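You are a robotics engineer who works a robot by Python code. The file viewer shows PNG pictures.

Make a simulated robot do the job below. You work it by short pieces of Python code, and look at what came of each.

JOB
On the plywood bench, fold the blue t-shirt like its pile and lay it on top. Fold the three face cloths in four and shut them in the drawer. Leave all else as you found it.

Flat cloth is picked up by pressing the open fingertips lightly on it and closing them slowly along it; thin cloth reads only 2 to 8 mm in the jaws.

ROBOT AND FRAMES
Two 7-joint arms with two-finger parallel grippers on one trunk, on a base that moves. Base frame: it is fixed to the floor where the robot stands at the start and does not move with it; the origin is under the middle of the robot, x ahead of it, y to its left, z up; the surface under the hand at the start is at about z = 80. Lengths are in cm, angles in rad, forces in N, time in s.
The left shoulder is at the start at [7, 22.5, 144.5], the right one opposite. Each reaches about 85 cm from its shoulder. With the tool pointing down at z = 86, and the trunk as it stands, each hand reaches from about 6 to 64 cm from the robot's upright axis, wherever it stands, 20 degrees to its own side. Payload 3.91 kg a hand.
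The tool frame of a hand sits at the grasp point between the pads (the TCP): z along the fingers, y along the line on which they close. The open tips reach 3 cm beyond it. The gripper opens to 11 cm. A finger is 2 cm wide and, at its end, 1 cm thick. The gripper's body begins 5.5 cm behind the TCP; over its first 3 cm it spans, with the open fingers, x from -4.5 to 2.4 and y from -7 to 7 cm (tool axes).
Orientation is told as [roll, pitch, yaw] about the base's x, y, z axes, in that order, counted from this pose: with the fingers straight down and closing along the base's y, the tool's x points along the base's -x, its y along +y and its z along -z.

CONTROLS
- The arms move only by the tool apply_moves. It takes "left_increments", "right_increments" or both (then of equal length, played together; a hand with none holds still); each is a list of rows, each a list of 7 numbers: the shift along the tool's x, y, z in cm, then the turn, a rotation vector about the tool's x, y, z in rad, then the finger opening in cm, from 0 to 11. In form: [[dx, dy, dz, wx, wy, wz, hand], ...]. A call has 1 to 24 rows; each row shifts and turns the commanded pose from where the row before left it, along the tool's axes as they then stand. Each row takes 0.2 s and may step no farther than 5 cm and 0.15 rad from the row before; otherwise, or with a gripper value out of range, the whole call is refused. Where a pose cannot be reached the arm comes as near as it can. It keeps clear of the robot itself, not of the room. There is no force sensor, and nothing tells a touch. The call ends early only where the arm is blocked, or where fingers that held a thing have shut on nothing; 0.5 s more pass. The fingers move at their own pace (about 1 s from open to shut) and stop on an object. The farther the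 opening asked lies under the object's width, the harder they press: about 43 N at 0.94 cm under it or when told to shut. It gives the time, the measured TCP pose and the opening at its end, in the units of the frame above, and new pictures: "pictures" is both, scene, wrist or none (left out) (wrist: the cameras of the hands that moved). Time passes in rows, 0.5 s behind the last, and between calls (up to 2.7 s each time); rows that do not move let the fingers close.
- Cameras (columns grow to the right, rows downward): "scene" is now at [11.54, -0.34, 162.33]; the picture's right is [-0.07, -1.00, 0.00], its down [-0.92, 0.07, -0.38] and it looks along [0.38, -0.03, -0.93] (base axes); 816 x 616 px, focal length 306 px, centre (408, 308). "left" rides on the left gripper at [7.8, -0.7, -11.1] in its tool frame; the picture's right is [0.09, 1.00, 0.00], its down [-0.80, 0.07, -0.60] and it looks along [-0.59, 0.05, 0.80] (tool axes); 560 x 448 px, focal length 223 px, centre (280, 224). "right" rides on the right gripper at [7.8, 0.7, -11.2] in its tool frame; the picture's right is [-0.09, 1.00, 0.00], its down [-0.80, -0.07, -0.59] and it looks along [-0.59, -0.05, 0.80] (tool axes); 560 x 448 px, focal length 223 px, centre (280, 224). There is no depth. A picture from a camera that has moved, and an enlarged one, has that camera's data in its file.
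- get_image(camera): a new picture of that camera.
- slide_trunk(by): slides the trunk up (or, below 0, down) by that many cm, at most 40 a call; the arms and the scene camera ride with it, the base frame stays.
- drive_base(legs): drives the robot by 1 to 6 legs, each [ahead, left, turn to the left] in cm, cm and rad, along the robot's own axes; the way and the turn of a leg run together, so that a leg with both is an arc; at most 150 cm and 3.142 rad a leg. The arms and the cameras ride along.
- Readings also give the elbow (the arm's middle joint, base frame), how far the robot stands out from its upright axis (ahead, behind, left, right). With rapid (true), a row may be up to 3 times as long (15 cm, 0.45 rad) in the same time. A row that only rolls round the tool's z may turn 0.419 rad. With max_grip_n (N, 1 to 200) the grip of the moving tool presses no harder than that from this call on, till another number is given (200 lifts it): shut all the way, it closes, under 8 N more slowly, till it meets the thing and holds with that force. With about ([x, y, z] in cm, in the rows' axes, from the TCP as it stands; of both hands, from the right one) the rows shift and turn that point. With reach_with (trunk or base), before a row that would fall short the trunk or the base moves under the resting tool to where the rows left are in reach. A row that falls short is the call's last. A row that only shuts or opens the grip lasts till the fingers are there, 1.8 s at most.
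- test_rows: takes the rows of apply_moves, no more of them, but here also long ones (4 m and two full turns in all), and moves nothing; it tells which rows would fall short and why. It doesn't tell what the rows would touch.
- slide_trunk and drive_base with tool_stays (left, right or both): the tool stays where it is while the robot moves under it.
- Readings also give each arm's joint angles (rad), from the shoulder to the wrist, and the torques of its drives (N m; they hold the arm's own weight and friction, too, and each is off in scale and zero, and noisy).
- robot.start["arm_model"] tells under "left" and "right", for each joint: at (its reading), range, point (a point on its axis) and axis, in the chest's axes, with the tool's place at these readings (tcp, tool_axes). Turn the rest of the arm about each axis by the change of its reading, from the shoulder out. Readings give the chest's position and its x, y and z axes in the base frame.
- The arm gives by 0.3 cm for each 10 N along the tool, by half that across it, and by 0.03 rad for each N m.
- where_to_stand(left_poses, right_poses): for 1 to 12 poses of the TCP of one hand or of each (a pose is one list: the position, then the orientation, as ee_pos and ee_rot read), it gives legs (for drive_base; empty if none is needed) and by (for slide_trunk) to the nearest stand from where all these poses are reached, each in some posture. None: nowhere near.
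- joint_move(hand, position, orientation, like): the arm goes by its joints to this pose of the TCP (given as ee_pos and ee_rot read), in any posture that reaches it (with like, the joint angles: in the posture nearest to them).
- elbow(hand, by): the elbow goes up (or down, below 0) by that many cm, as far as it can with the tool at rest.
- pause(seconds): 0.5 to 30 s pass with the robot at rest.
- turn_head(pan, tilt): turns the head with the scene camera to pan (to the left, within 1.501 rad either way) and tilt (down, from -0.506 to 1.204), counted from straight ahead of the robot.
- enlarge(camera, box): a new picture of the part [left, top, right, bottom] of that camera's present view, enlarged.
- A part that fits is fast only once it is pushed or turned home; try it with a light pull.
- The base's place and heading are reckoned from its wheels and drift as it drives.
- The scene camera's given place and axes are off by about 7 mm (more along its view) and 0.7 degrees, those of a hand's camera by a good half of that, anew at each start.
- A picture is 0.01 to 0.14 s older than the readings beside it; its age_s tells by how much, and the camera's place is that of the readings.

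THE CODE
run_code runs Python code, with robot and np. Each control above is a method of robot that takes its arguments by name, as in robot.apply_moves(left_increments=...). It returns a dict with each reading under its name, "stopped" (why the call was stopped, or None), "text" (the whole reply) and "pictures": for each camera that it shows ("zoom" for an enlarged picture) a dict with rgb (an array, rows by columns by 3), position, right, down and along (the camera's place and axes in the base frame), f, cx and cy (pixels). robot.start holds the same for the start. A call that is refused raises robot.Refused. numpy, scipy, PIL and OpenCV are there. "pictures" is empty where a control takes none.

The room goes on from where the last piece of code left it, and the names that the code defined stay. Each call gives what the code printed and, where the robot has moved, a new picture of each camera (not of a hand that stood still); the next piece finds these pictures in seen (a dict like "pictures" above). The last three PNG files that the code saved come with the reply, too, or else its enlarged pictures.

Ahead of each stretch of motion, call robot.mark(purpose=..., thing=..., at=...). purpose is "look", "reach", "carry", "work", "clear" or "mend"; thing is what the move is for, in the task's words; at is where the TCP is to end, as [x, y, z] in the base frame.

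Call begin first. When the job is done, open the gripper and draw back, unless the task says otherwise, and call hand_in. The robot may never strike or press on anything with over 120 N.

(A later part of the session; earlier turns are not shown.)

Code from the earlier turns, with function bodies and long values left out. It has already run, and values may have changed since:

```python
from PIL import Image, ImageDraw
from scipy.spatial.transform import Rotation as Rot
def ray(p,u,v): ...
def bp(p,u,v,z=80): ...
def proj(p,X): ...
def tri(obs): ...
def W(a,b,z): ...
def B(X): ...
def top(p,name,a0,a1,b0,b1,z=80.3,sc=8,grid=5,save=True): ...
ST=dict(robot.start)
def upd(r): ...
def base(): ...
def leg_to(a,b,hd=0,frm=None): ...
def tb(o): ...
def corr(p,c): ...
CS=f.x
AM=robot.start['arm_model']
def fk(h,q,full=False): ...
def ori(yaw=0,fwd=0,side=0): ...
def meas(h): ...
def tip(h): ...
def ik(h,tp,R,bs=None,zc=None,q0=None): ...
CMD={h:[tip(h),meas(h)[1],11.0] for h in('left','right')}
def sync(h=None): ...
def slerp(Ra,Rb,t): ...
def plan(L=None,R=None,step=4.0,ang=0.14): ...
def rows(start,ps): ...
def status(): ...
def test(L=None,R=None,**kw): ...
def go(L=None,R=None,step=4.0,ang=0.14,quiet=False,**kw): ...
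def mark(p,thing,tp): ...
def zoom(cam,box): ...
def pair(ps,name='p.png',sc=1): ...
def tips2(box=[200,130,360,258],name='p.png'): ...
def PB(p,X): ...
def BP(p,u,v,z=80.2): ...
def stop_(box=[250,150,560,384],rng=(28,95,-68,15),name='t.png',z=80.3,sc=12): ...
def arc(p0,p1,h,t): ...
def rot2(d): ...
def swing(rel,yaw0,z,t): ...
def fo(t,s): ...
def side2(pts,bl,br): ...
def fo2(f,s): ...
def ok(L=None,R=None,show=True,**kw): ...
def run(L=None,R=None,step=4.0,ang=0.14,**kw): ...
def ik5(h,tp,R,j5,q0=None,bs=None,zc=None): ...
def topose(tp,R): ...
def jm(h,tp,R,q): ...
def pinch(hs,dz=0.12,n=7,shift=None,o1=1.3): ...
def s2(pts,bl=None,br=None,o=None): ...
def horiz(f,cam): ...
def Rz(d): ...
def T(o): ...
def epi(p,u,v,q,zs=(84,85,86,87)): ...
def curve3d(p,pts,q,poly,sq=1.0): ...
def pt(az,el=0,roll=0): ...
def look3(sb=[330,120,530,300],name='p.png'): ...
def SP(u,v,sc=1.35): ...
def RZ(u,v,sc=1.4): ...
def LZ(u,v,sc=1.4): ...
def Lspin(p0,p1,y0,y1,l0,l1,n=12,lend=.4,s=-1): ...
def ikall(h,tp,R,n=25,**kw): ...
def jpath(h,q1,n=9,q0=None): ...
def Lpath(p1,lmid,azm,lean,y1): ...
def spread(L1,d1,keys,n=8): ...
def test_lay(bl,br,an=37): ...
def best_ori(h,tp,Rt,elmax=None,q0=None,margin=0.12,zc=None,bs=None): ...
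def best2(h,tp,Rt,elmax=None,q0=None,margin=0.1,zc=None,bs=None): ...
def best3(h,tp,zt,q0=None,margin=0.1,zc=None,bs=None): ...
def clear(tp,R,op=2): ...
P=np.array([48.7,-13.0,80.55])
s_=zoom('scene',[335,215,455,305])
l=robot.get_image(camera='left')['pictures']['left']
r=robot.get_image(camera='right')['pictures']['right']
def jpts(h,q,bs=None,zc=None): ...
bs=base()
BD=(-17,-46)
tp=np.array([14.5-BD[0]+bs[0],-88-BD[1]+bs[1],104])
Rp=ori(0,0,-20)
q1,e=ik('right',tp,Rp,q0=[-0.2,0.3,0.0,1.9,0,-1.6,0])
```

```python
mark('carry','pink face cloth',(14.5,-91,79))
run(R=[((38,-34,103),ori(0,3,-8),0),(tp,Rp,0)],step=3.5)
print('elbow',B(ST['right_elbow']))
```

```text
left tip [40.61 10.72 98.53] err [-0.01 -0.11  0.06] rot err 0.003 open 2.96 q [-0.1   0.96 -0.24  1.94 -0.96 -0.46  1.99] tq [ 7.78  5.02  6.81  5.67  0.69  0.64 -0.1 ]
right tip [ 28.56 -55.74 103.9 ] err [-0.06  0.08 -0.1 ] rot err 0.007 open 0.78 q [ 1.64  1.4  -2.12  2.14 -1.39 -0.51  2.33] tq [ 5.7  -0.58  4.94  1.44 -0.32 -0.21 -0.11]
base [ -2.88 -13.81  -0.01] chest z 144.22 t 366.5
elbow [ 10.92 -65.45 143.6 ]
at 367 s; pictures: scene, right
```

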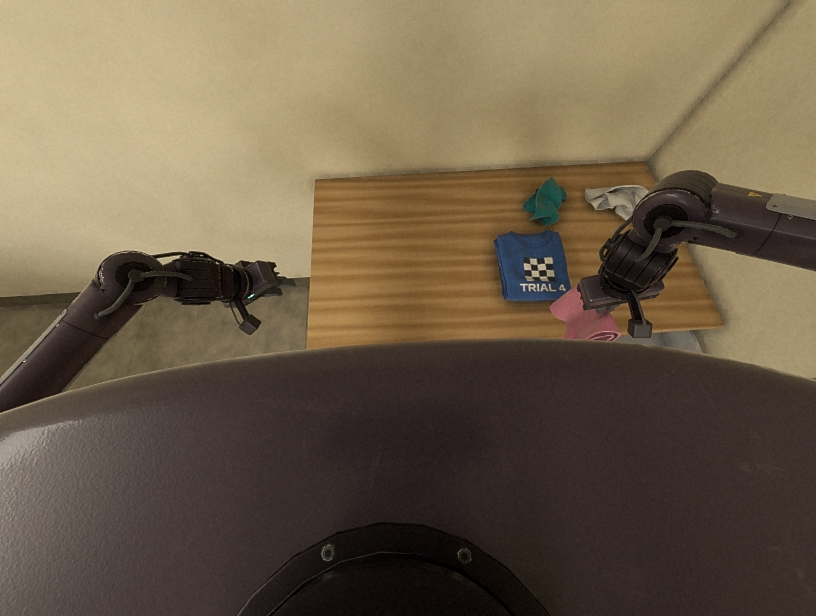

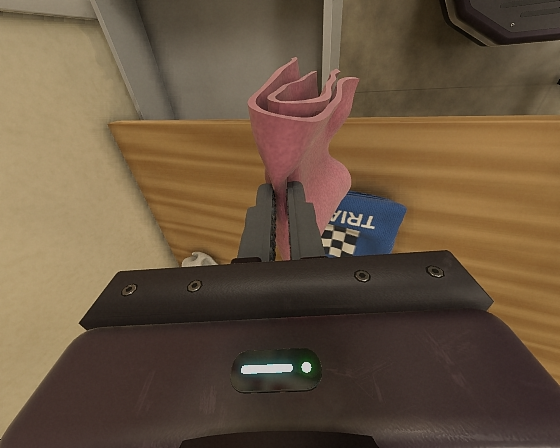

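```python
r_=upd(robot.elbow(hand='right',by=-27));print(r_['text'][:300]);status();print('elbow',B(ST['right_elbow']))
```

```text
time: 370.4
left_ee_pos: [32.48, 25.4, 101.19]
left_ee_rot: [-0.422, -0.236, 0.754]
left_opening: 2.96
left_joint angles: [-0.103, 0.963, -0.246, 1.934, -0.958, -0.461, 1.984]
left_joint torques: [7.32, 5.02, 6.54, 5.89, 0.96, 0.63, -0.1]
left_elbow: [-8.1, 32.5, 126.7]
right_ee_pos: [46.7, -40.33, 
left tip [40.61 10.71 98.53] err [-0.01 -0.12  0.06] rot err 0.003 open 2.96 q [-0.1   0.96 -0.25  1.93 -0.96 -0.46  1.98] tq [ 7.32  5.02  6.54  5.89  0.96  0.63 -0.1 ]
right tip [ 28.52 -55.74 103.88] err [-0.1   0.09 -0.12] rot err 0.007 open 0.78 q [ 1.32  1.42 -1.78  2.13 -1.43 -0.53  2.32] tq [ 6.2   2.53  4.86  1.73 -0.19 -0.47 -0.12]
base [ -2.88 -13.81  -0.01] chest z 144.31 t 370.4
elbow [ 10.25 -65.51 142.4 ]
at 370 s; pictures: scene
```

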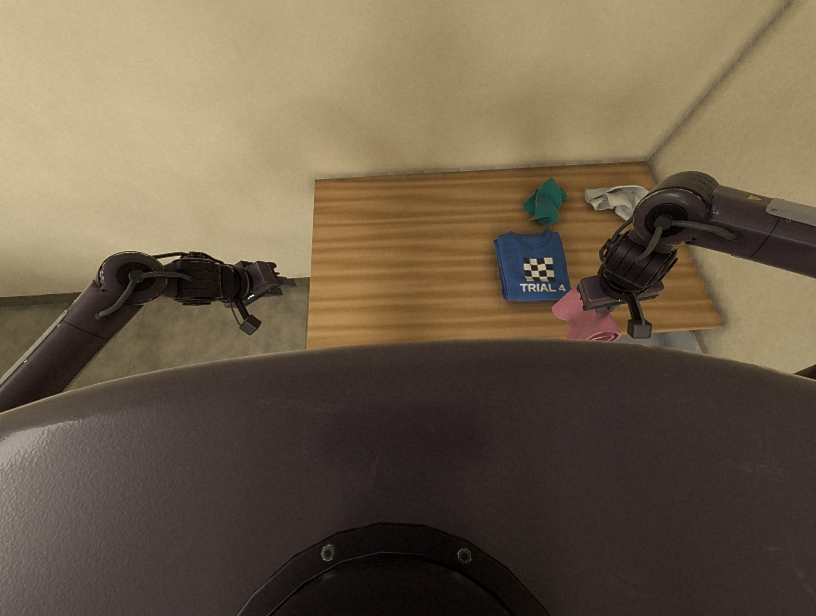

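```python
BD=(-15,-40);bs=base();off=np.array([bs[0]-BD[0],bs[1]-BD[1],0])
way=[((14.3,-88,92),ori(0,0,-25),0),((14.3,-91,80),ori(0,0,-35),0),((14.3,-87,76),ori(0,0,-40),0),((14.3,-83.5,68),ori(0,0,-38),0)]
print(ok(R=[(np.array(w[0])+off,w[1],0) for w in way]))
q=None
for w in way:
    q,e=ik('right',w[0],w[1],bs=(*BD,0),q0=q);print(q,round(e,2),jpts('right',q,(*BD,0))[3])
print(leg_to(*BD))
```

```text
True
[ 1.11  1.32 -1.97  1.81 -0.96 -0.68  2.06] 0.0 [  0.02 -91.15 139.47]
[ 0.84  0.92 -2.03  1.3  -0.74 -0.72  2.08] 0.0 [  5.99 -85.45 130.71]
[ 0.71  0.69 -1.97  1.07 -0.82 -0.8   2.18] 0.0 [  7.37 -80.21 125.43]
[ 0.52  0.36 -1.92  0.53 -0.64 -0.63  2.02] 0.0 [  5.81 -71.37 119.11]
[-12.053696213327832, -26.21838821419561, 0.0050000000000000044]
at 372 s; pictures: scene
```

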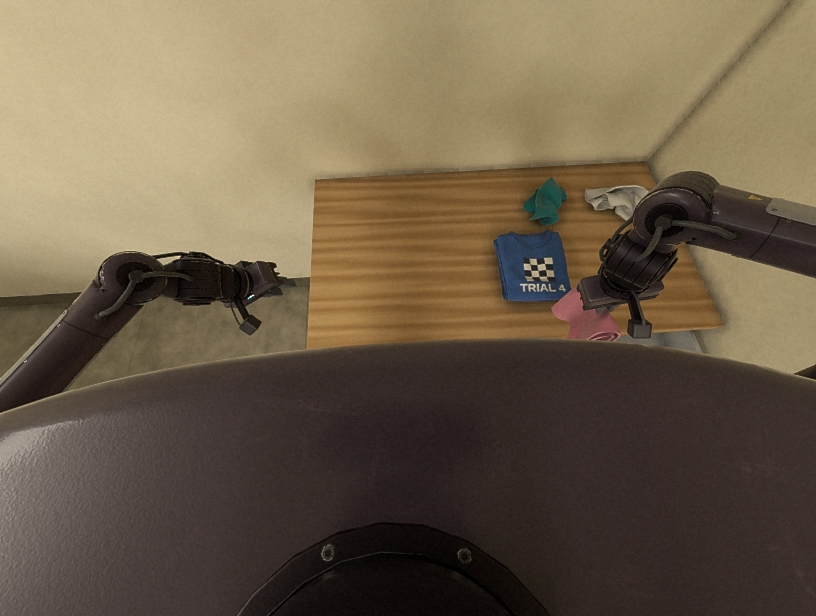

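```python
mark('carry','pink face cloth',(16.4,-82,104))
r_=upd(robot.drive_base(legs=[leg_to(*BD)]));sync();status();print(r_.get('stopped'),'elbow',B(ST['right_elbow']))
r=robot.get_image(camera='right')['pictures']['right'];top(r,'t2.png',-5,40,-108,-50,z=75.5,sc=14);Image.fromarray(r['rgb']).resize((840,672)).save('p.png')
```

```text
left tip [ 28.17 -15.41  98.58] err [0. 0. 0.] rot err 0.000 open 2.96 q [-0.1   0.96 -0.25  1.93 -0.96 -0.46  1.98] tq [ 8.01  4.75  6.73  5.72  0.68  0.48 -0.13]
right tip [ 16.3  -81.89 103.84] err [0. 0. 0.] rot err 0.000 open 0.78 q [ 1.33  1.42 -1.79  2.13 -1.43 -0.54  2.32] tq [ 5.67  1.64  5.12  1.62 -0.28 -0.2  -0.13]
base [-15.03 -40.07   0.  ] chest z 144.3 t 374.3
None elbow [ -1.83 -91.59 142.4 ]
at 374 s; pictures: scene, right, left, t2.png, p.png
```

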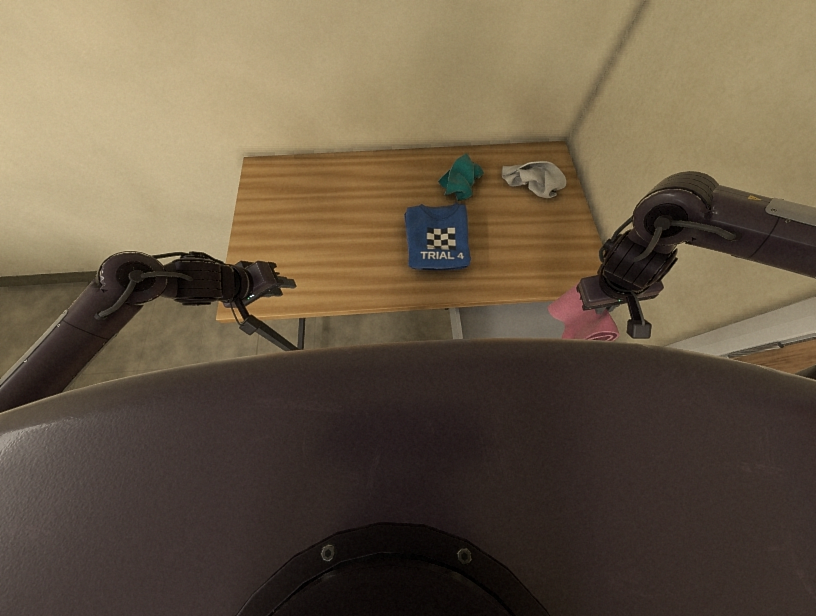

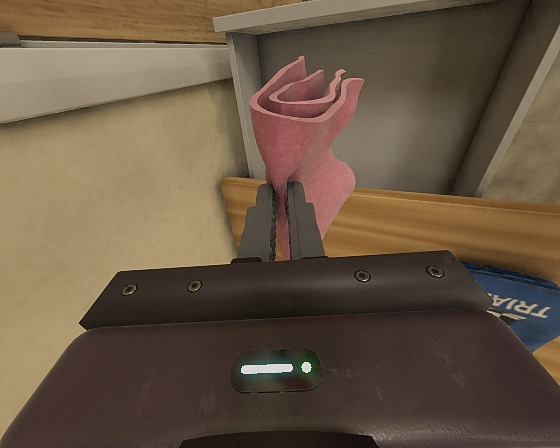

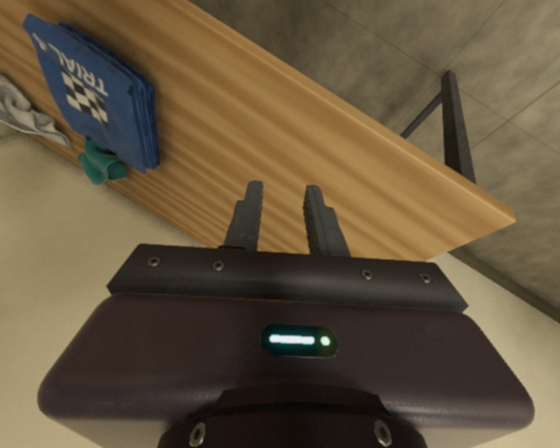

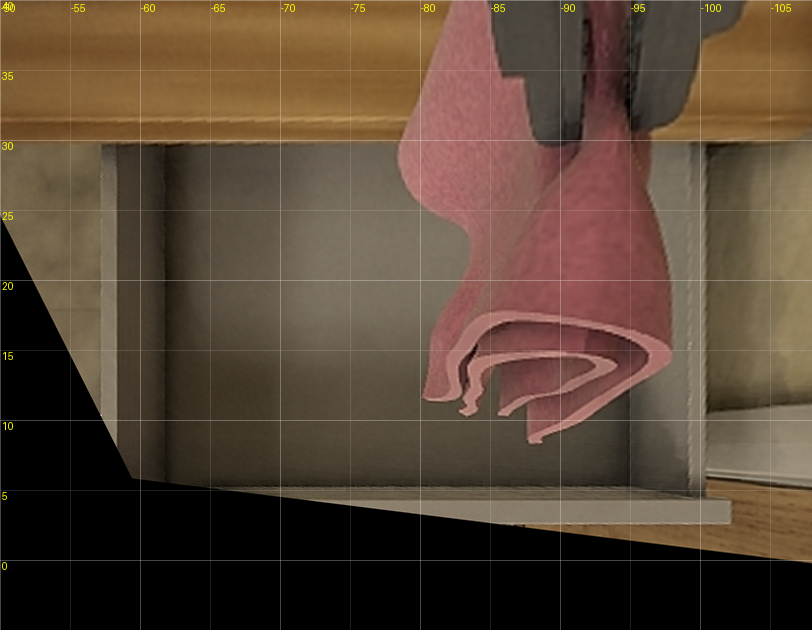

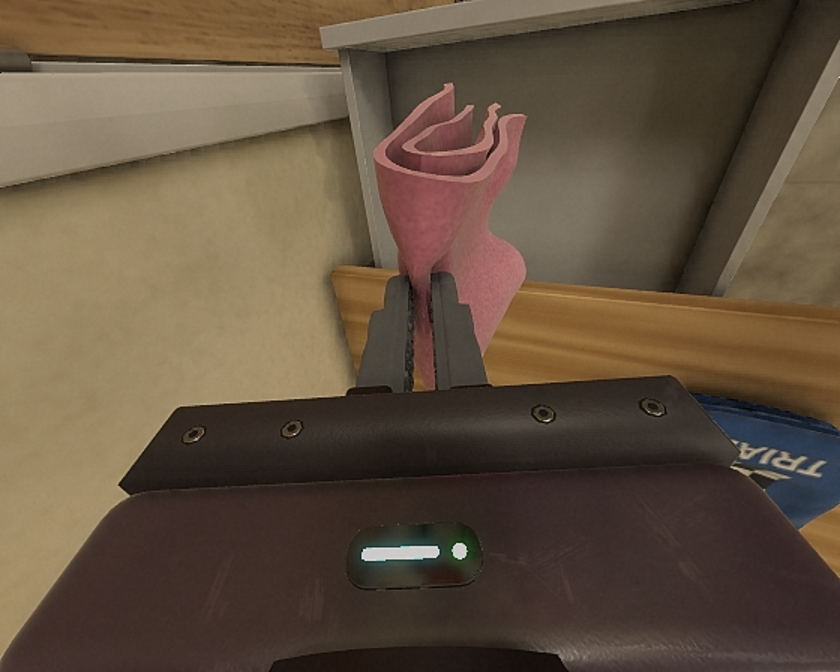

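```python
aP=14.3
mark('carry','pink face cloth',(aP,-80.5,68.3))
run(R=[((aP+.5,-90,92),ori(0,0,-28),0),((aP,-93.5,83),ori(0,0,-35),0),((aP,-93.8,80),ori(0,0,-38),0,2),((aP,-90,77.5),ori(0,0,-42),0,3),((aP,-86.5,74.3),ori(0,0,-44),0,3)],step=3.5)
print('elbow',B(ST['right_elbow']))
r=robot.get_image(camera='right')['pictures']['right'];Image.fromarray(r['rgb']).resize((1120,896)).save('p.png')
```

```text
left tip [ 28.22 -15.24  98.52] err [ 0.05  0.17 -0.06] rot err 0.001 open 2.96 q [-0.1   0.96 -0.25  1.93 -0.96 -0.46  1.99] tq [ 7.34  5.36  6.56  6.01  0.82  0.61 -0.11]
right tip [ 14.51 -86.39  74.33] err [0.21 0.11 0.03] rot err 0.004 open 0.78 q [ 0.64  0.58 -1.93  0.91 -0.83 -0.84  2.18] tq [ 6.64  3.77  1.02  0.42 -0.5  -0.76 -0.09]
base [-15.02 -40.07   0.  ] chest z 144.29 t 379.0
elbow [  7.16 -77.08 123.  ]
at 379 s; pictures: scene, right, p.png
```

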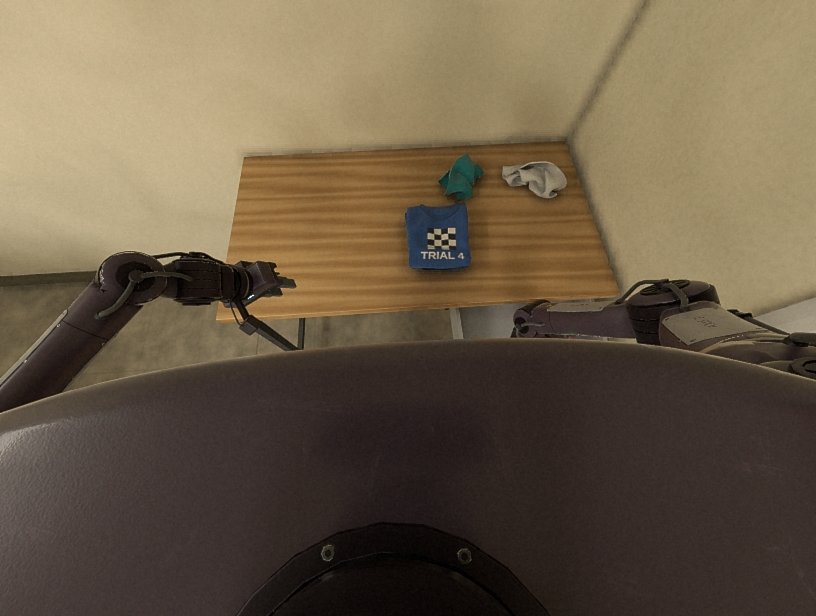

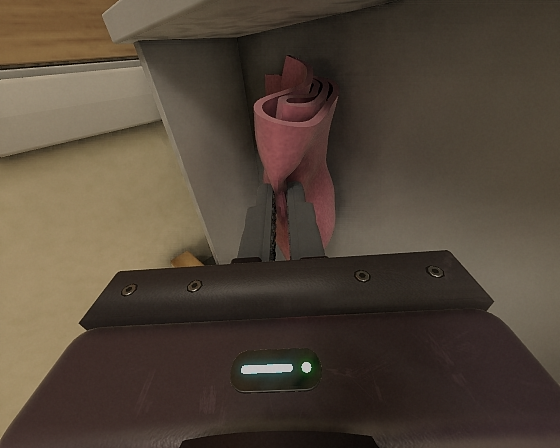

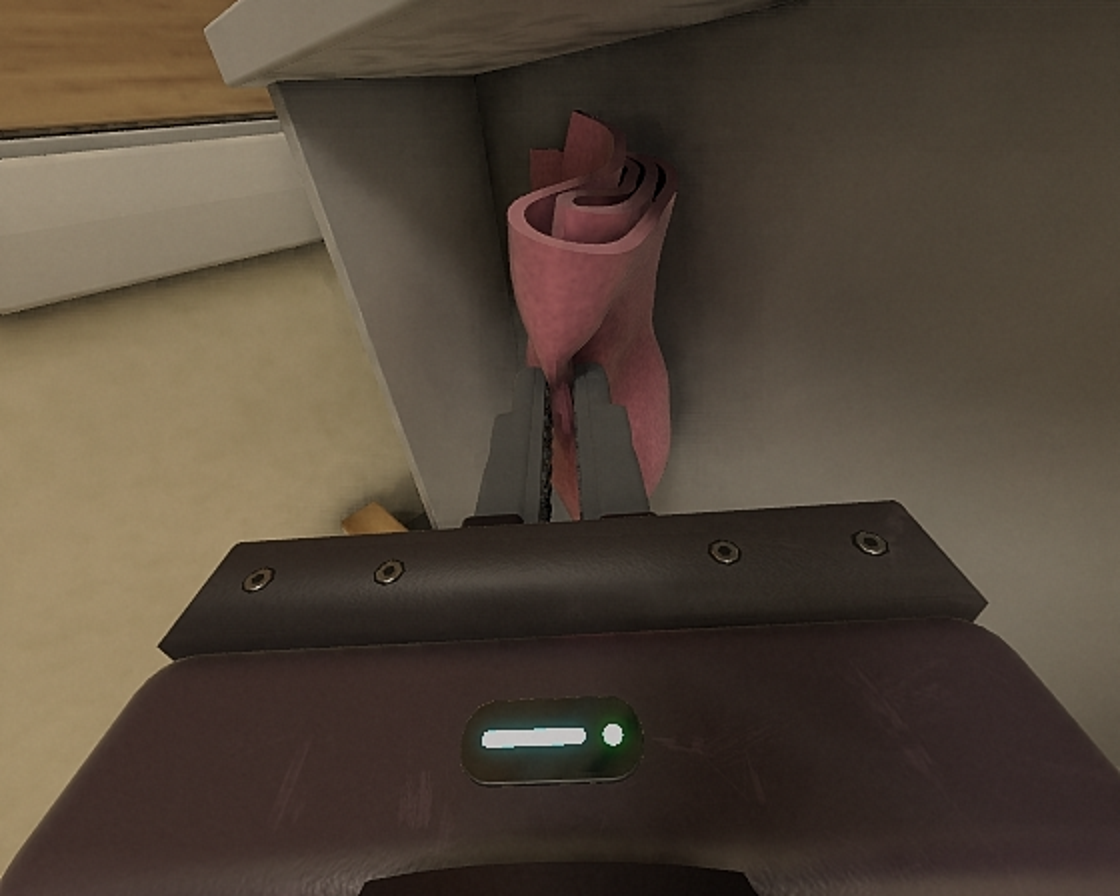

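```python
print(BP(r,265,75,66.5),BP(r,288,55,66.5),BP(r,336,88,66.5))
for z in (65,65.5,66,66.5): print(z,BP(r,238,38,z),BP(r,251,122,z))
print(BP(r,136,42,75.5),BP(r,215,262,75.5))
b=zoom('right',[220,30,380,190]);Image.fromarray(b['rgb']).resize((896,896)).save('p.png')
```

```text
[  7.81 -95.05  66.5 ] [  6.5  -91.93  66.5 ] [  8.89 -87.09  66.5 ]
65 [   4.57 -100.24   65.  ] [  12.79 -100.26   65.  ]
65.5 [  4.62 -99.6   65.5 ] [ 12.63 -99.62  65.5 ]
66 [  4.68 -98.96  66.  ] [ 12.47 -98.98  66.  ]
66.5 [  4.73 -98.32  66.5 ] [ 12.31 -98.34  66.5 ]
[  4.63 -99.63  75.5 ] [  29.88 -100.54   75.5 ]
at 379 s; pictures: p.png
```

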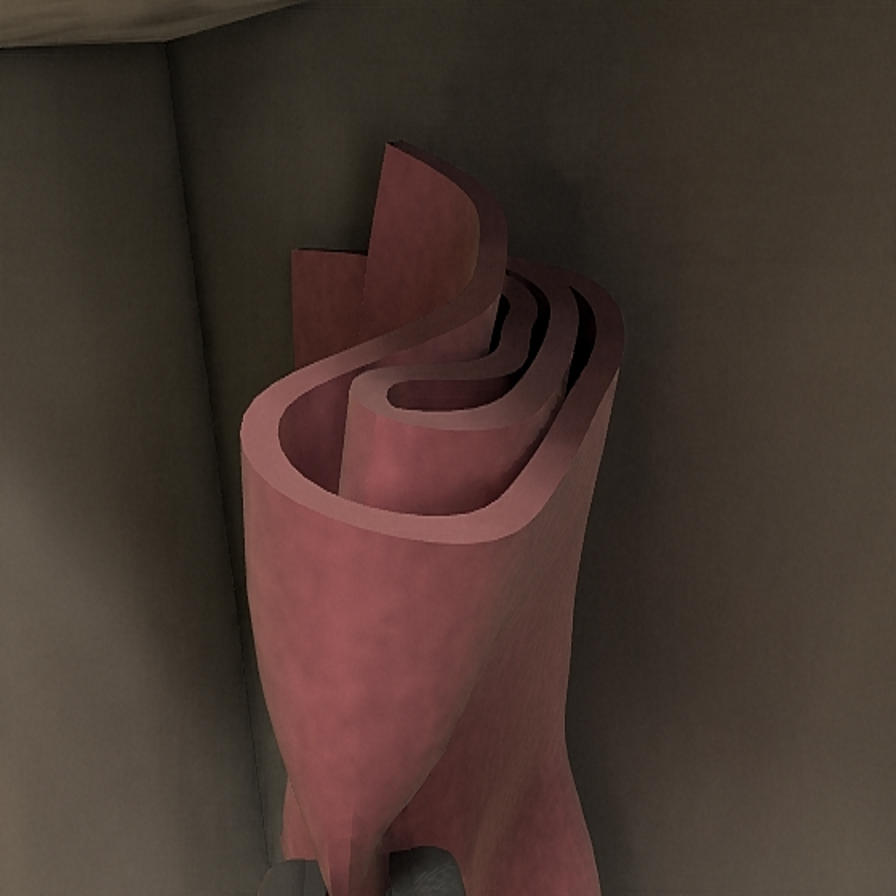

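```python
run(R=[((aP,-83,71.3),ori(0,0,-44),0,3),((aP,-79.5,68.5),ori(0,0,-44),0,3)],step=3.5)
r=robot.get_image(camera='right')['pictures']['right'];b=zoom('right',[190,60,390,260]);pair([r,b],'p.png',1.5)
```

```text
left tip [ 28.21 -15.14  98.49] err [ 0.04  0.27 -0.09] rot err 0.001 open 2.96 q [-0.1   0.96 -0.25  1.94 -0.96 -0.46  1.99] tq [ 7.92  4.98  6.69  5.67  0.85  0.68 -0.14]
right tip [ 14.48 -79.31  68.53] err [0.18 0.19 0.03] rot err 0.004 open 0.78 q [ 0.49  0.2  -1.87  0.38 -0.72 -0.76  2.04] tq [ 6.87  1.99  0.36 -0.24 -0.43 -0.94 -0.03]
base [-15.02 -40.07   0.  ] chest z 144.28 t 380.8
at 381 s; pictures: scene, right, p.png
```

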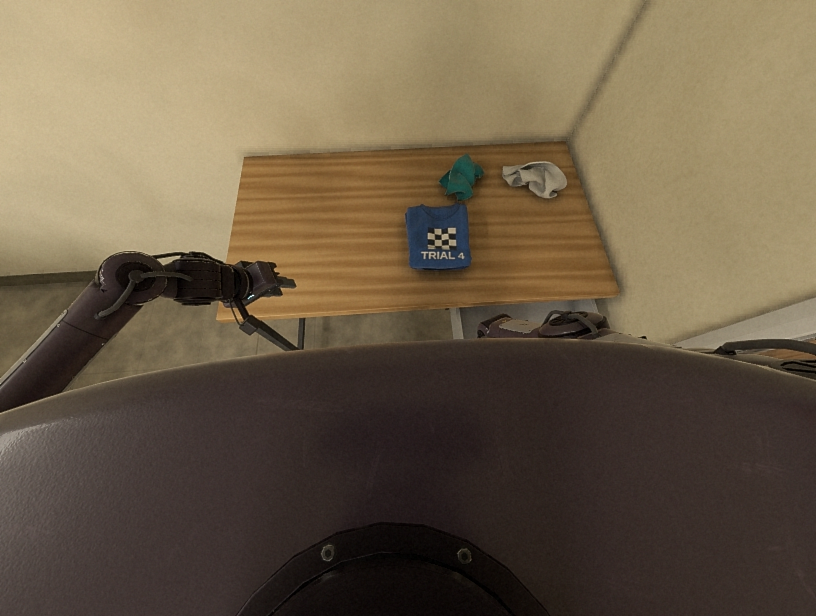

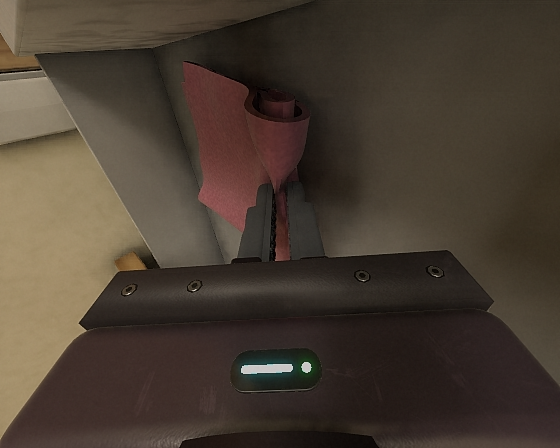

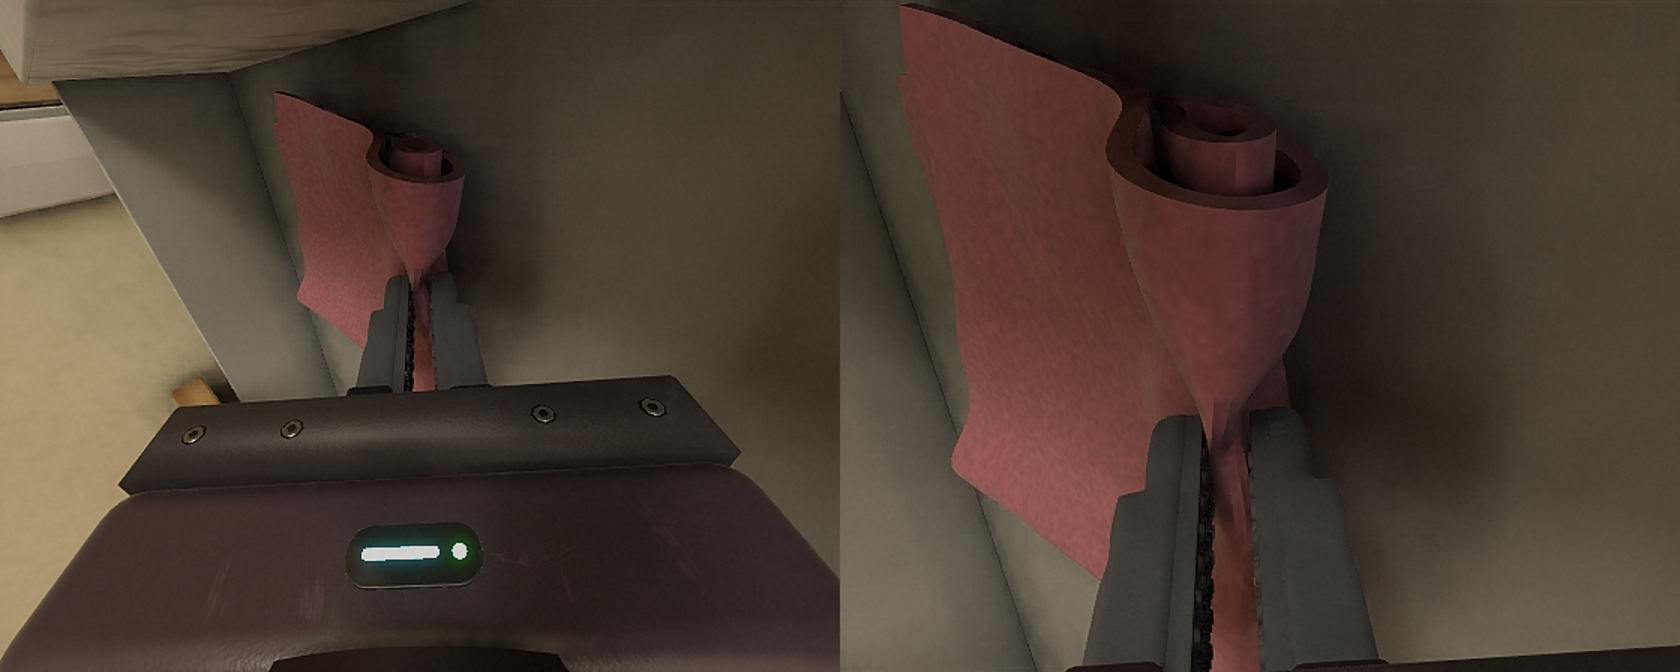

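```python
mark('clear','pink face cloth',(15,-76,86))
p=CMD['right'][0].copy()
run(R=[(p+[0,0.2,-0.2],None,1.6,2),(None,None,2.6,2),(p+[0,3.2,0.6],ori(0,0,-40),2.6,2),(p+[0,4,6],ori(0,0,-30),2.6),((15,-78,86),ori(0,0,-15),2.6)])
print('elbow',B(ST['right_elbow']))
r=robot.get_image(camera='right')['pictures']['right'];top(r,'t2.png',0,32,-104,-54,z=67.2,sc=16);b=zoom('right',[160,40,360,200]);Image.fromarray(b['rgb']).resize((840,672)).save('p.png')
```

```text
left tip [ 28.23 -15.26  98.51] err [ 0.06  0.16 -0.07] rot err 0.001 open 2.96 q [-0.1   0.96 -0.25  1.93 -0.96 -0.46  1.98] tq [ 7.75  5.28  6.42  6.29  0.72  0.53 -0.06]
right tip [ 15.15 -77.78  86.07] err [0.15 0.22 0.07] rot err 0.003 open 2.58 q [ 0.96  1.11 -1.92  1.74 -0.85 -0.61  2.14] tq [ 6.55  3.9   3.8   2.36 -0.03 -0.11 -0.13]
base [-15.02 -40.07   0.  ] chest z 144.37 t 384.0
elbow [  3.99 -88.31 135.3 ]
at 384 s; pictures: scene, right, t2.png, p.png
```

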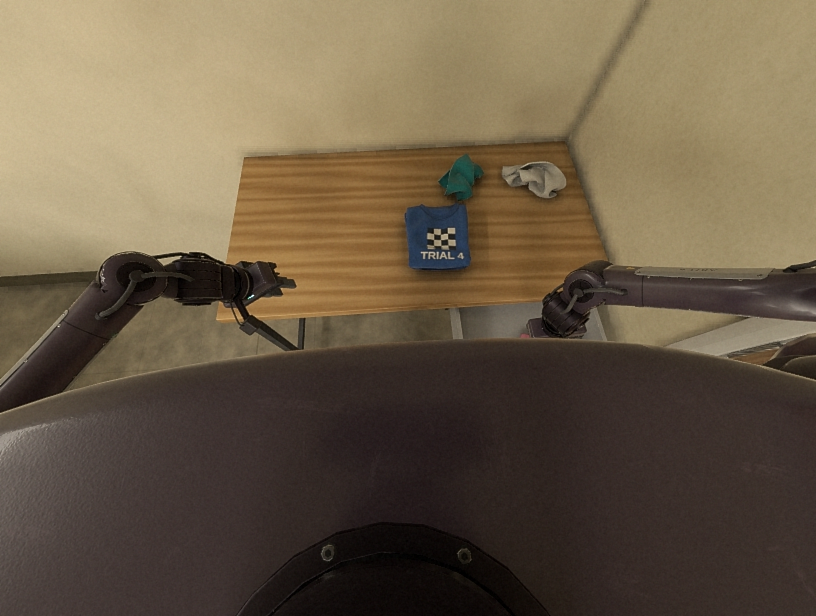

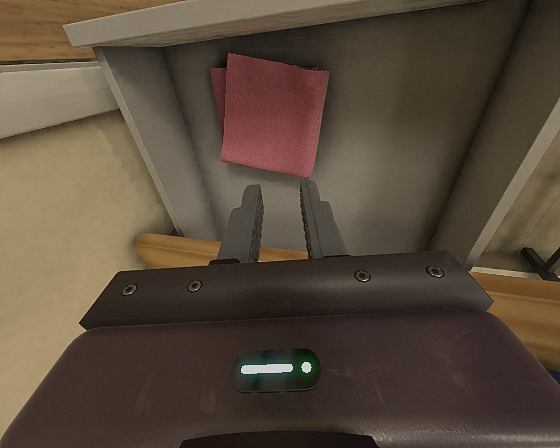

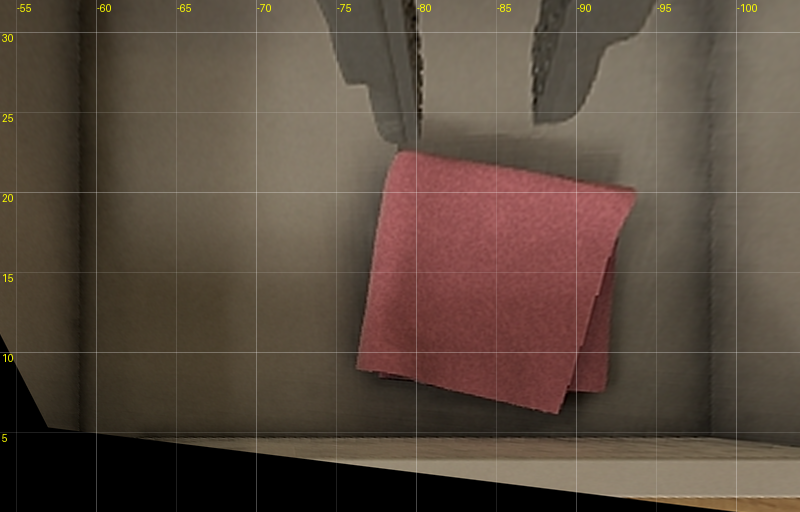

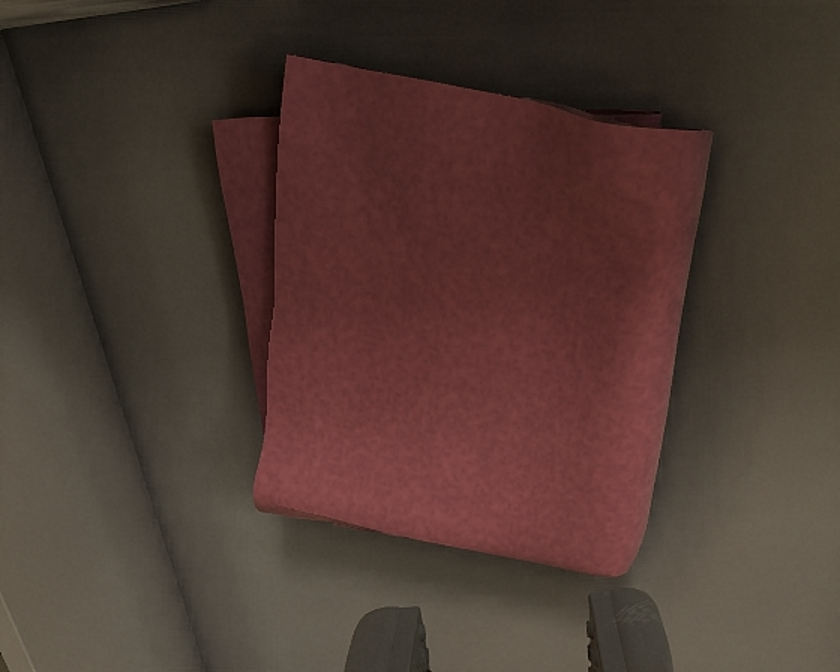

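```python
g1=zoom('scene',[425,145,500,205]);w1=zoom('scene',[495,150,575,210]);pair([g1,w1],'p.png',1.0)
l=robot.get_image(camera='left')['pictures']['left'];gl1=zoom('left',[65,125,145,195]);Image.fromarray(gl1['rgb']).resize((840,int(840*gl1['rgb'].shape[0]/gl1['rgb'].shape[1]))).save('s.png')
for X in [(67.6,-57.6,81.8),(72.0,-55.8,83.7)]: print(PB(g1,X),PB(gl1,X))
print(PB(w1,(73.8,-78.4,82.7)),g1['rgb'].shape,w1['rgb'].shape,gl1['rgb'].shape)
```

```text
[220.59 512.92] [352.18 221.37]
[156.3  366.87] [377.96 345.17]
[ 85.29 260.72] (616, 816, 3) (616, 816, 3) (448, 560, 3)
at 384 s; pictures: p.png, s.png
```

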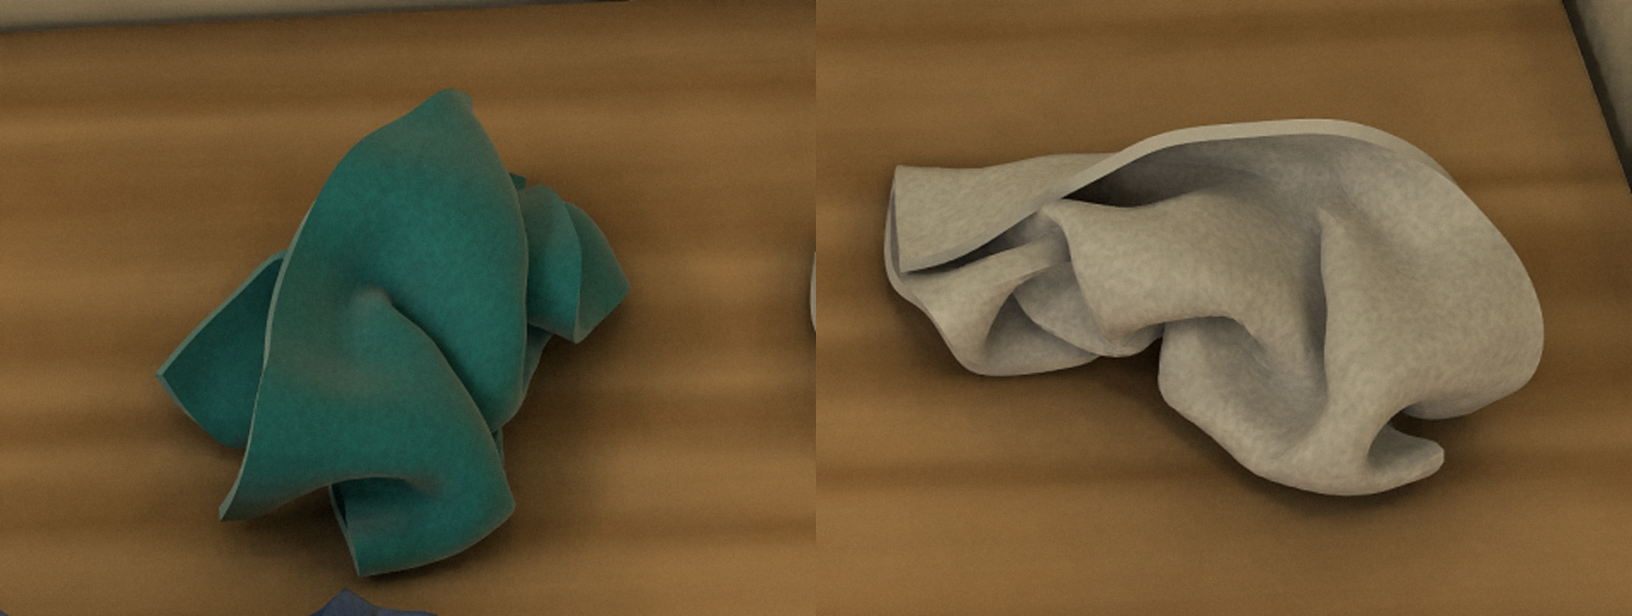

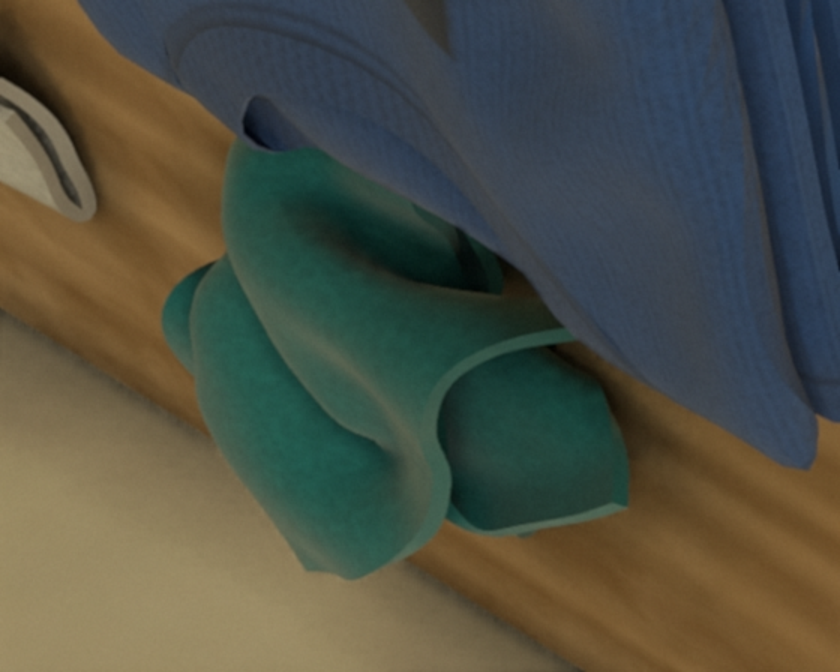

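```python
k=1.5
tb([(g1,158,374),(gl1,627/k,507/k)])
print('far edge');curve3d(g1,[(185,345),(215,312),(250,280),(280,255)],gl1,[(627,507),(560,520),(500,532),(470,527),(448,512)],k)
print('near edge');curve3d(g1,[(175,398),(195,422),(222,443)],gl1,[(627,507),(628,465),(612,420),(595,380),(555,350)],k)
```

```text
[ 73.63 -56.23  81.68] [0.02 0.02]
far edge
(185, 345) [ 73.8  -57.03  82.74] 0.00 [574. 517.]
(215, 312) [ 72.99 -57.69  84.88] 0.00 [481. 529.]
(250, 280) [ 75.65 -59.31  83.5 ] 0.01 [500. 532.]
(280, 255) [ 77.42 -60.63  82.74] 0.03 [500. 532.]
near edge
(175, 398) [ 73.29 -56.81  80.96] 0.01 [628. 476.]
(195, 422) [ 72.71 -57.48  80.43] 0.01 [619. 439.]
(222, 443) [ 72.29 -58.4   79.87] 0.01 [604. 402.]
at 384 s; pictures: none, as the robot has not moved
```

```python
def jpath2(h,q1,n=9,q0=None):
    q0=np.array(ST[h+'_joint angles']) if q0 is None else q0;bs=base();Rc=Rot.from_euler('z',bs[2]).as_matrix()
    for t in np.linspace(0,1,n):
        q=q0+(q1-q0)*t;p,R=fk(h,q);X=Rc@(p+3*R[:,2]+[.45,0,0])+[bs[0],bs[1],ST['chest position'][2]];R=Rc@R;J=jpts(h,q)
        print('%.2f'%t,X,'z',R[:,2],'elbow',J[3],'wrist',J[5])
bs=base()
tpR=np.array([bs[0]+33,bs[1]-28,101]);RR=pt(25,-25)
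q1,e=ik('right',tpR,RR,q0=[-0.2,0.4,-0.3,1.8,0,-0.4,0.3]);print(q1,e);jpath2('right',q1)
def Rfrom(z,y):
    z=np.array(z,float);z/=np.linalg.norm(z);y=np.array(y,float);y-=z*(y@z);y/=np.linalg.norm(y);return np.c_[np.cross(y,z),y,z]
G2=np.array([73,-56,82.5])
for sgn in (1,-1):
    RG=Rfrom((0.2,-0.75,-0.63),sgn*np.array([-.6,-.55,.55]));print('x',RG[:,0],'y',RG[:,1],clear(G2+1.5*RG[:,2],RG))
    for b_ in [(20,-44,0),(23,-44,0)]:
        q,e=ik('left',G2+2*RG[:,2],RG,bs=b_,q0=[0.6,0.2,-0.3,0.8,0,-0.3,sgn*1.0]);print(b_,q,round(e,2))
```

```text
[-1.1   1.23 -0.22  2.04  0.58  0.19  0.75] 0.005684767472071724
0.00 [ 15.17 -78.1   86.24] z [ 0.01 -0.26 -0.97] elbow [  4.01 -88.66 135.28] wrist [ 14.96 -72.4  107.49]
0.12 [ 12.83 -70.32  83.96] z [ 0.02 -0.01 -1.  ] elbow [  1.41 -88.84 133.02] wrist [ 12.47 -70.03 105.96]
0.25 [ 11.73 -64.22  83.68] z [ 0.07  0.2  -0.98] elbow [ -1.59 -89.05 131.54] wrist [ 10.19 -68.65 105.18]
0.38 [ 11.88 -60.33  84.8 ] z [ 0.17  0.36 -0.92] elbow [ -4.76 -89.3  130.88] wrist [  8.14 -68.28 104.97]
0.50 [ 12.96 -58.82  86.81] z [ 0.3   0.46 -0.84] elbow [ -7.88 -89.57 131.03] wrist [  6.27 -68.85 105.21]
0.62 [ 14.47 -59.45  89.46] z [ 0.45  0.49 -0.75] elbow [-10.76 -89.87 131.94] wrist [  4.51 -70.2  105.87]
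0.75 [ 15.97 -61.69  92.68] z [ 0.6   0.47 -0.65] elbow [-13.21 -90.17 133.5 ] wrist [  2.84 -72.1  106.93]
0.88 [ 17.18 -64.81  96.52] z [ 0.72  0.43 -0.54] elbow [-15.11 -90.48 135.54] wrist [  1.28 -74.28 108.42]
1.00 [ 17.99 -68.06 101.  ] z [ 0.82  0.38 -0.42] elbow [-16.35 -90.78 137.9 ] wrist [ -0.08 -76.49 110.3 ]
x [ 0.77 -0.27  0.57] y [-0.6  -0.6   0.53] (np.float64(80.66), np.float64(79.93))
(20, -44, 0) [ 0.67 -0.35  1.12  0.12 -0.   -0.68  1.82] 1.41
(23, -44, 0) [ 0.56 -0.35  0.78  0.19 -0.29 -0.66  2.21] 0.0
x [-0.77  0.27 -0.57] y [ 0.6   0.6  -0.53] (np.float64(81.86), np.float64(79.93))
(20, -44, 0) [ 0.73 -0.23 -1.98  0.12 -0.02  0.57  1.79] 1.39
(23, -44, 0) [ 0.7  -0.21 -1.49  0.16 -0.34  0.48  1.22] 0.06
at 384 s; pictures: none, as the robot has not moved
```

```python
for rel,RR in [((44,-24,99),ori(20,45)),((46,-22,99),pt(20,-30)),((46,-22,99),pt(40,-25))]:
    tpR=np.array([bs[0]+rel[0],bs[1]+rel[1],rel[2]])
    q1,e=ik('right',tpR,RR,q0=[0.0,0.4,-0.4,1.7,-0.3,-0.6,0.6]);print(rel,q1,round(e,2));jpath2('right',q1,6)
```

```text
(44, -24, 99) [-0.46  0.73 -0.35  2.1   0.17 -0.76  0.32] 0.0
0.00 [ 15.17 -78.1   86.24] z [ 0.01 -0.26 -0.97] elbow [  4.01 -88.66 135.28] wrist [ 14.96 -72.4  107.49]
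0.20 [ 17.98 -64.59  85.64] z [ 0.15  0.01 -0.99] elbow [  2.71 -87.39 131.09] wrist [ 14.66 -64.8  107.39]
0.40 [ 20.98 -54.61  88.46] z [ 0.3   0.22 -0.93] elbow [ -0.22 -86.09 127.25] wrist [ 14.38 -59.46 108.88]
0.60 [ 24.76 -50.78  92.8 ] z [ 0.47  0.3  -0.83] elbow [ -4.63 -84.78 124.33] wrist [ 14.5  -57.44 111.09]
0.80 [ 28.2  -54.2   96.56] z [ 0.62  0.22 -0.75] elbow [-10.19 -83.49 122.84] wrist [ 14.53 -59.13 113.08]
1.00 [ 28.98 -64.07  99.  ] z [ 0.71  0.   -0.71] elbow [-16.4  -82.22 123.19] wrist [ 13.43 -64.07 114.56]
(46, -22, 99) [-0.54  0.61 -0.14  1.94 -0.12 -0.21  0.46] 0.0
0.00 [ 15.17 -78.1   86.24] z [ 0.01 -0.26 -0.97] elbow [  4.01 -88.66 135.28] wrist [ 14.96 -72.4  107.49]
0.20 [ 17.23 -62.57  85.36] z [ 0.08  0.09 -0.99] elbow [  2.93 -86.98 130.52] wrist [ 15.44 -64.63 107.19]
0.40 [ 19.9  -50.57  88.52] z [ 0.19  0.4  -0.89] elbow [ -0.23 -85.19 126.09] wrist [ 15.69 -59.43 108.21]
0.60 [ 24.37 -45.65  93.47] z [ 0.38  0.57 -0.73] elbow [ -5.28 -83.37 122.79] wrist [ 16.07 -58.21 109.52]
0.80 [ 29.25 -49.71  97.28] z [ 0.61  0.53 -0.58] elbow [-11.75 -81.54 121.32] wrist [ 15.74 -61.46 110.08]
1.00 [ 30.98 -62.07  99.  ] z [ 0.81  0.3  -0.5 ] elbow [-18.94 -79.7  122.19] wrist [ 13.08 -68.59 110.  ]
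(46, -22, 99) [-0.43  0.77 -0.12  1.77 -0.4   0.16  0.46] 0.0
0.00 [ 15.17 -78.1   86.24] z [ 0.01 -0.26 -0.97] elbow [  4.01 -88.66 135.28] wrist [ 14.96 -72.4  107.49]
0.20 [ 17.14 -65.31  85.35] z [ 0.03  0.08 -1.  ] elbow [  2.74 -87.53 131.38] wrist [ 16.42 -67.17 107.26]
0.40 [ 19.92 -55.41  87.64] z [ 0.11  0.4  -0.91] elbow [ -0.   -86.43 127.83] wrist [ 17.56 -64.21 107.66]
0.60 [ 24.01 -50.92  91.7 ] z [ 0.26  0.61 -0.75] elbow [ -4.09 -85.38 125.11] wrist [ 18.32 -64.4  108.13]
0.80 [ 28.43 -53.24  95.76] z [ 0.47  0.67 -0.57] elbow [ -9.27 -84.39 123.68] wrist [ 18.05 -68.08 108.25]
1.00 [ 30.98 -62.07  99.  ] z [ 0.69  0.58 -0.42] elbow [-15.11 -83.46 123.9 ] wrist [ 15.71 -74.88 108.3 ]
at 384 s; pictures: none, as the robot has not moved
```

```python
mark('reach','green face cloth',(73,-56,82.5))
r_=upd(robot.drive_base(legs=[leg_to(24,-43)]));sync();status();print(r_.get('stopped'),'elbow',B(ST['right_elbow']))
sc_=corr(robot.get_image(camera='scene')['pictures']['scene'],CS);u,v=PB(sc_,(74,-63,82));print(u,v)
g2=zoom('scene',[int(u-50),int(v-42),int(u+50),int(v+33)])
l=robot.get_image(camera='left')['pictures']['left'];u,v=PB(l,(74,-60,82));print(u,v)
gl2=zoom('left',[int(u-45),int(v-36),int(u+45),int(v+36)])
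Image.fromarray(g2['rgb']).save('s.png');Image.fromarray(gl2['rgb']).resize((840,672)).save('p.png')
```

```text
left tip [ 66.88 -18.22  98.5 ] err [0. 0. 0.] rot err 0.000 open 2.96 q [-0.11  0.97 -0.24  1.94 -0.95 -0.46  1.98] tq [ 7.08  5.03  6.4   6.15  0.77  0.59 -0.14]
right tip [ 53.85 -80.79  86.04] err [0. 0. 0.] rot err 0.000 open 2.58 q [ 0.96  1.12 -1.92  1.74 -0.84 -0.62  2.14] tq [ 6.12  4.17  3.43  2.47 -0.16 -0.12 -0.08]
base [ 23.7  -42.97   0.01] chest z 144.37 t 386.8
None elbow [ 42.59 -91.37 135.3 ]
465.36432853990755 280.99262214855537
57.666171777674606 -7.375521848014699
Traceback (most recent call last):
  File "code154", line 6, in <module>
    gl2=zoom('left',[int(u-45),int(v-36),int(u+45),int(v+36)])
  File "code11", line 3, in zoom
    p=robot.enlarge(camera=cam,box=box)['pictures']['zoom']
      ~~~~~~~~~~~~~^^^^^^^^^^^^^^^^^^^^
Refused: -43 is not a number from 0 to 448
at 387 s; pictures: scene, right, left, 563_zoom.png
```

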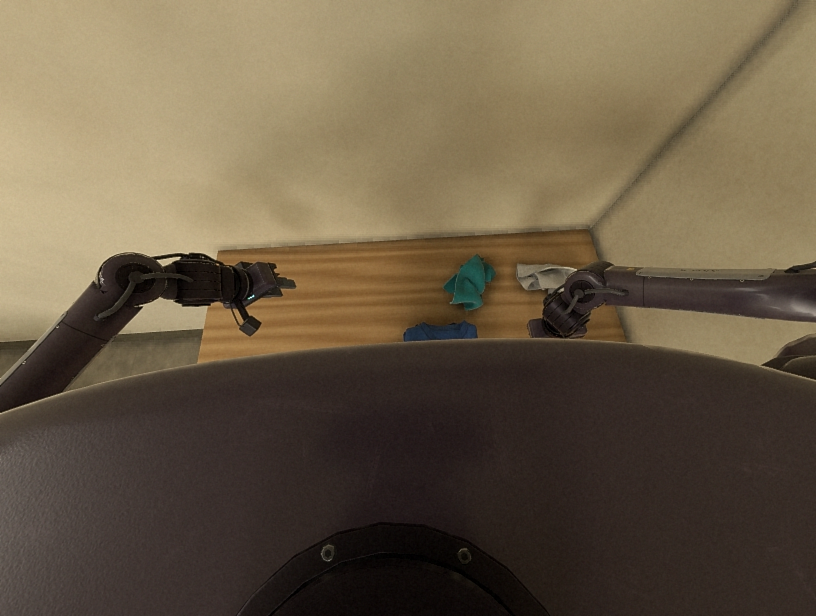

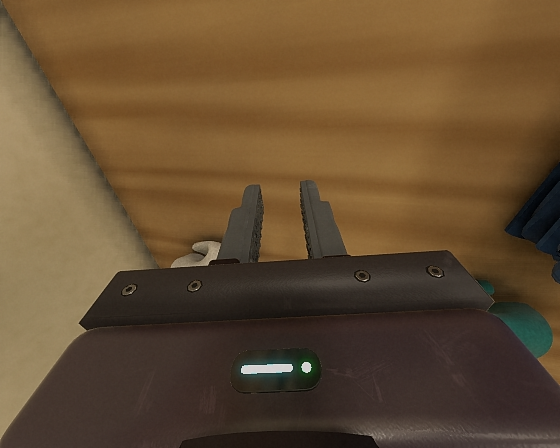

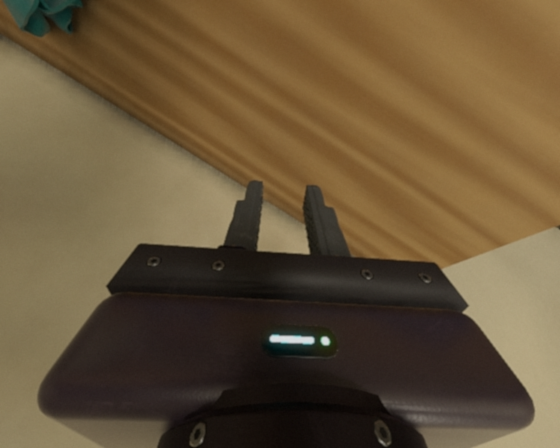

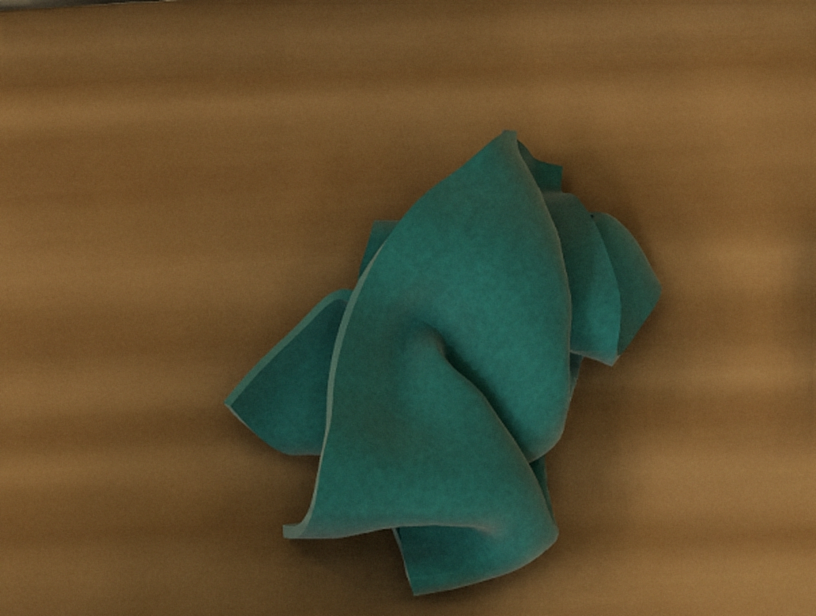

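```python
tb([(g1,158,374),(g2,225,404)]);tb([(g1,221,518),(g2,285,537)])
tb([(g1,158,374),(g2,225,404),(gl1,627/k,507/k)])
print('far edge');curve3d(g2,[(250,373),(280,342),(310,312),(335,293)],g1,[(158,374),(185,342),(215,310),(250,278),(282,253)])
print('near edge');curve3d(g2,[(245,422),(265,440),(285,454)],g1,[(158,374),(175,398),(195,422),(222,443),(245,448)])
print('G1 edge1');curve3d(g2,[(305,520),(318,480),(328,430),(335,360),(352,295),(385,240)],g1,[(221,518),(240,480),(252,430),(263,370),(272,300),(290,250),(320,195)])
print('G1 edge2');curve3d(g2,[(320,537),(360,533),(400,526)],g1,[(221,518),(270,503),(330,482),(380,478)])
```

```text
[ 71.57 -55.82  83.83] [0.02 0.02]
[ 67.18 -57.59  82.03] [0.05 0.05]
[ 72.82 -55.99  82.08] [0.33 0.41 0.29]
far edge
(250, 373) [ 72.51 -56.78  84.22] 0.00 [186. 341.]
(280, 342) [ 73.44 -57.87  84.63] 0.01 [218. 307.]
(310, 312) [ 74.42 -59.03  84.85] 0.01 [251. 277.]
(335, 293) [ 74.95 -59.93  85.13] 0.01 [278. 256.]
near edge
(245, 422) [ 71.45 -56.68  82.51] 0.01 [182. 406.]
(265, 440) [ 70.92 -57.37  82.04] 0.00 [203. 428.]
(285, 454) [ 70.43 -58.06  81.82] 0.00 [225. 444.]
G1 edge1
(305, 520) [ 66.53 -57.84  85.02] 0.00 [244. 465.]
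(318, 480) [ 67.15 -58.1   86.89] 0.00 [257. 405.]
(328, 430) [ 68.28 -58.37  88.33] 0.00 [267. 341.]
(335, 360) [ 71.26 -59.12  87.39] 0.01 [276. 290.]
(352, 295) [ 74.09 -60.19  86.55] 0.00 [295. 241.]
(385, 240) [ 76.28 -61.49  86.28] 0.17 [320. 195.]
G1 edge2
(320, 537) [ 66.69 -58.67  83.04] 0.01 [262. 506.]
(360, 533) [ 66.4  -59.85  83.88] 0.01 [302. 492.]
(400, 526) [ 66.42 -61.19  84.24] 0.01 [347. 481.]
at 387 s; pictures: none, as the robot has not moved
```

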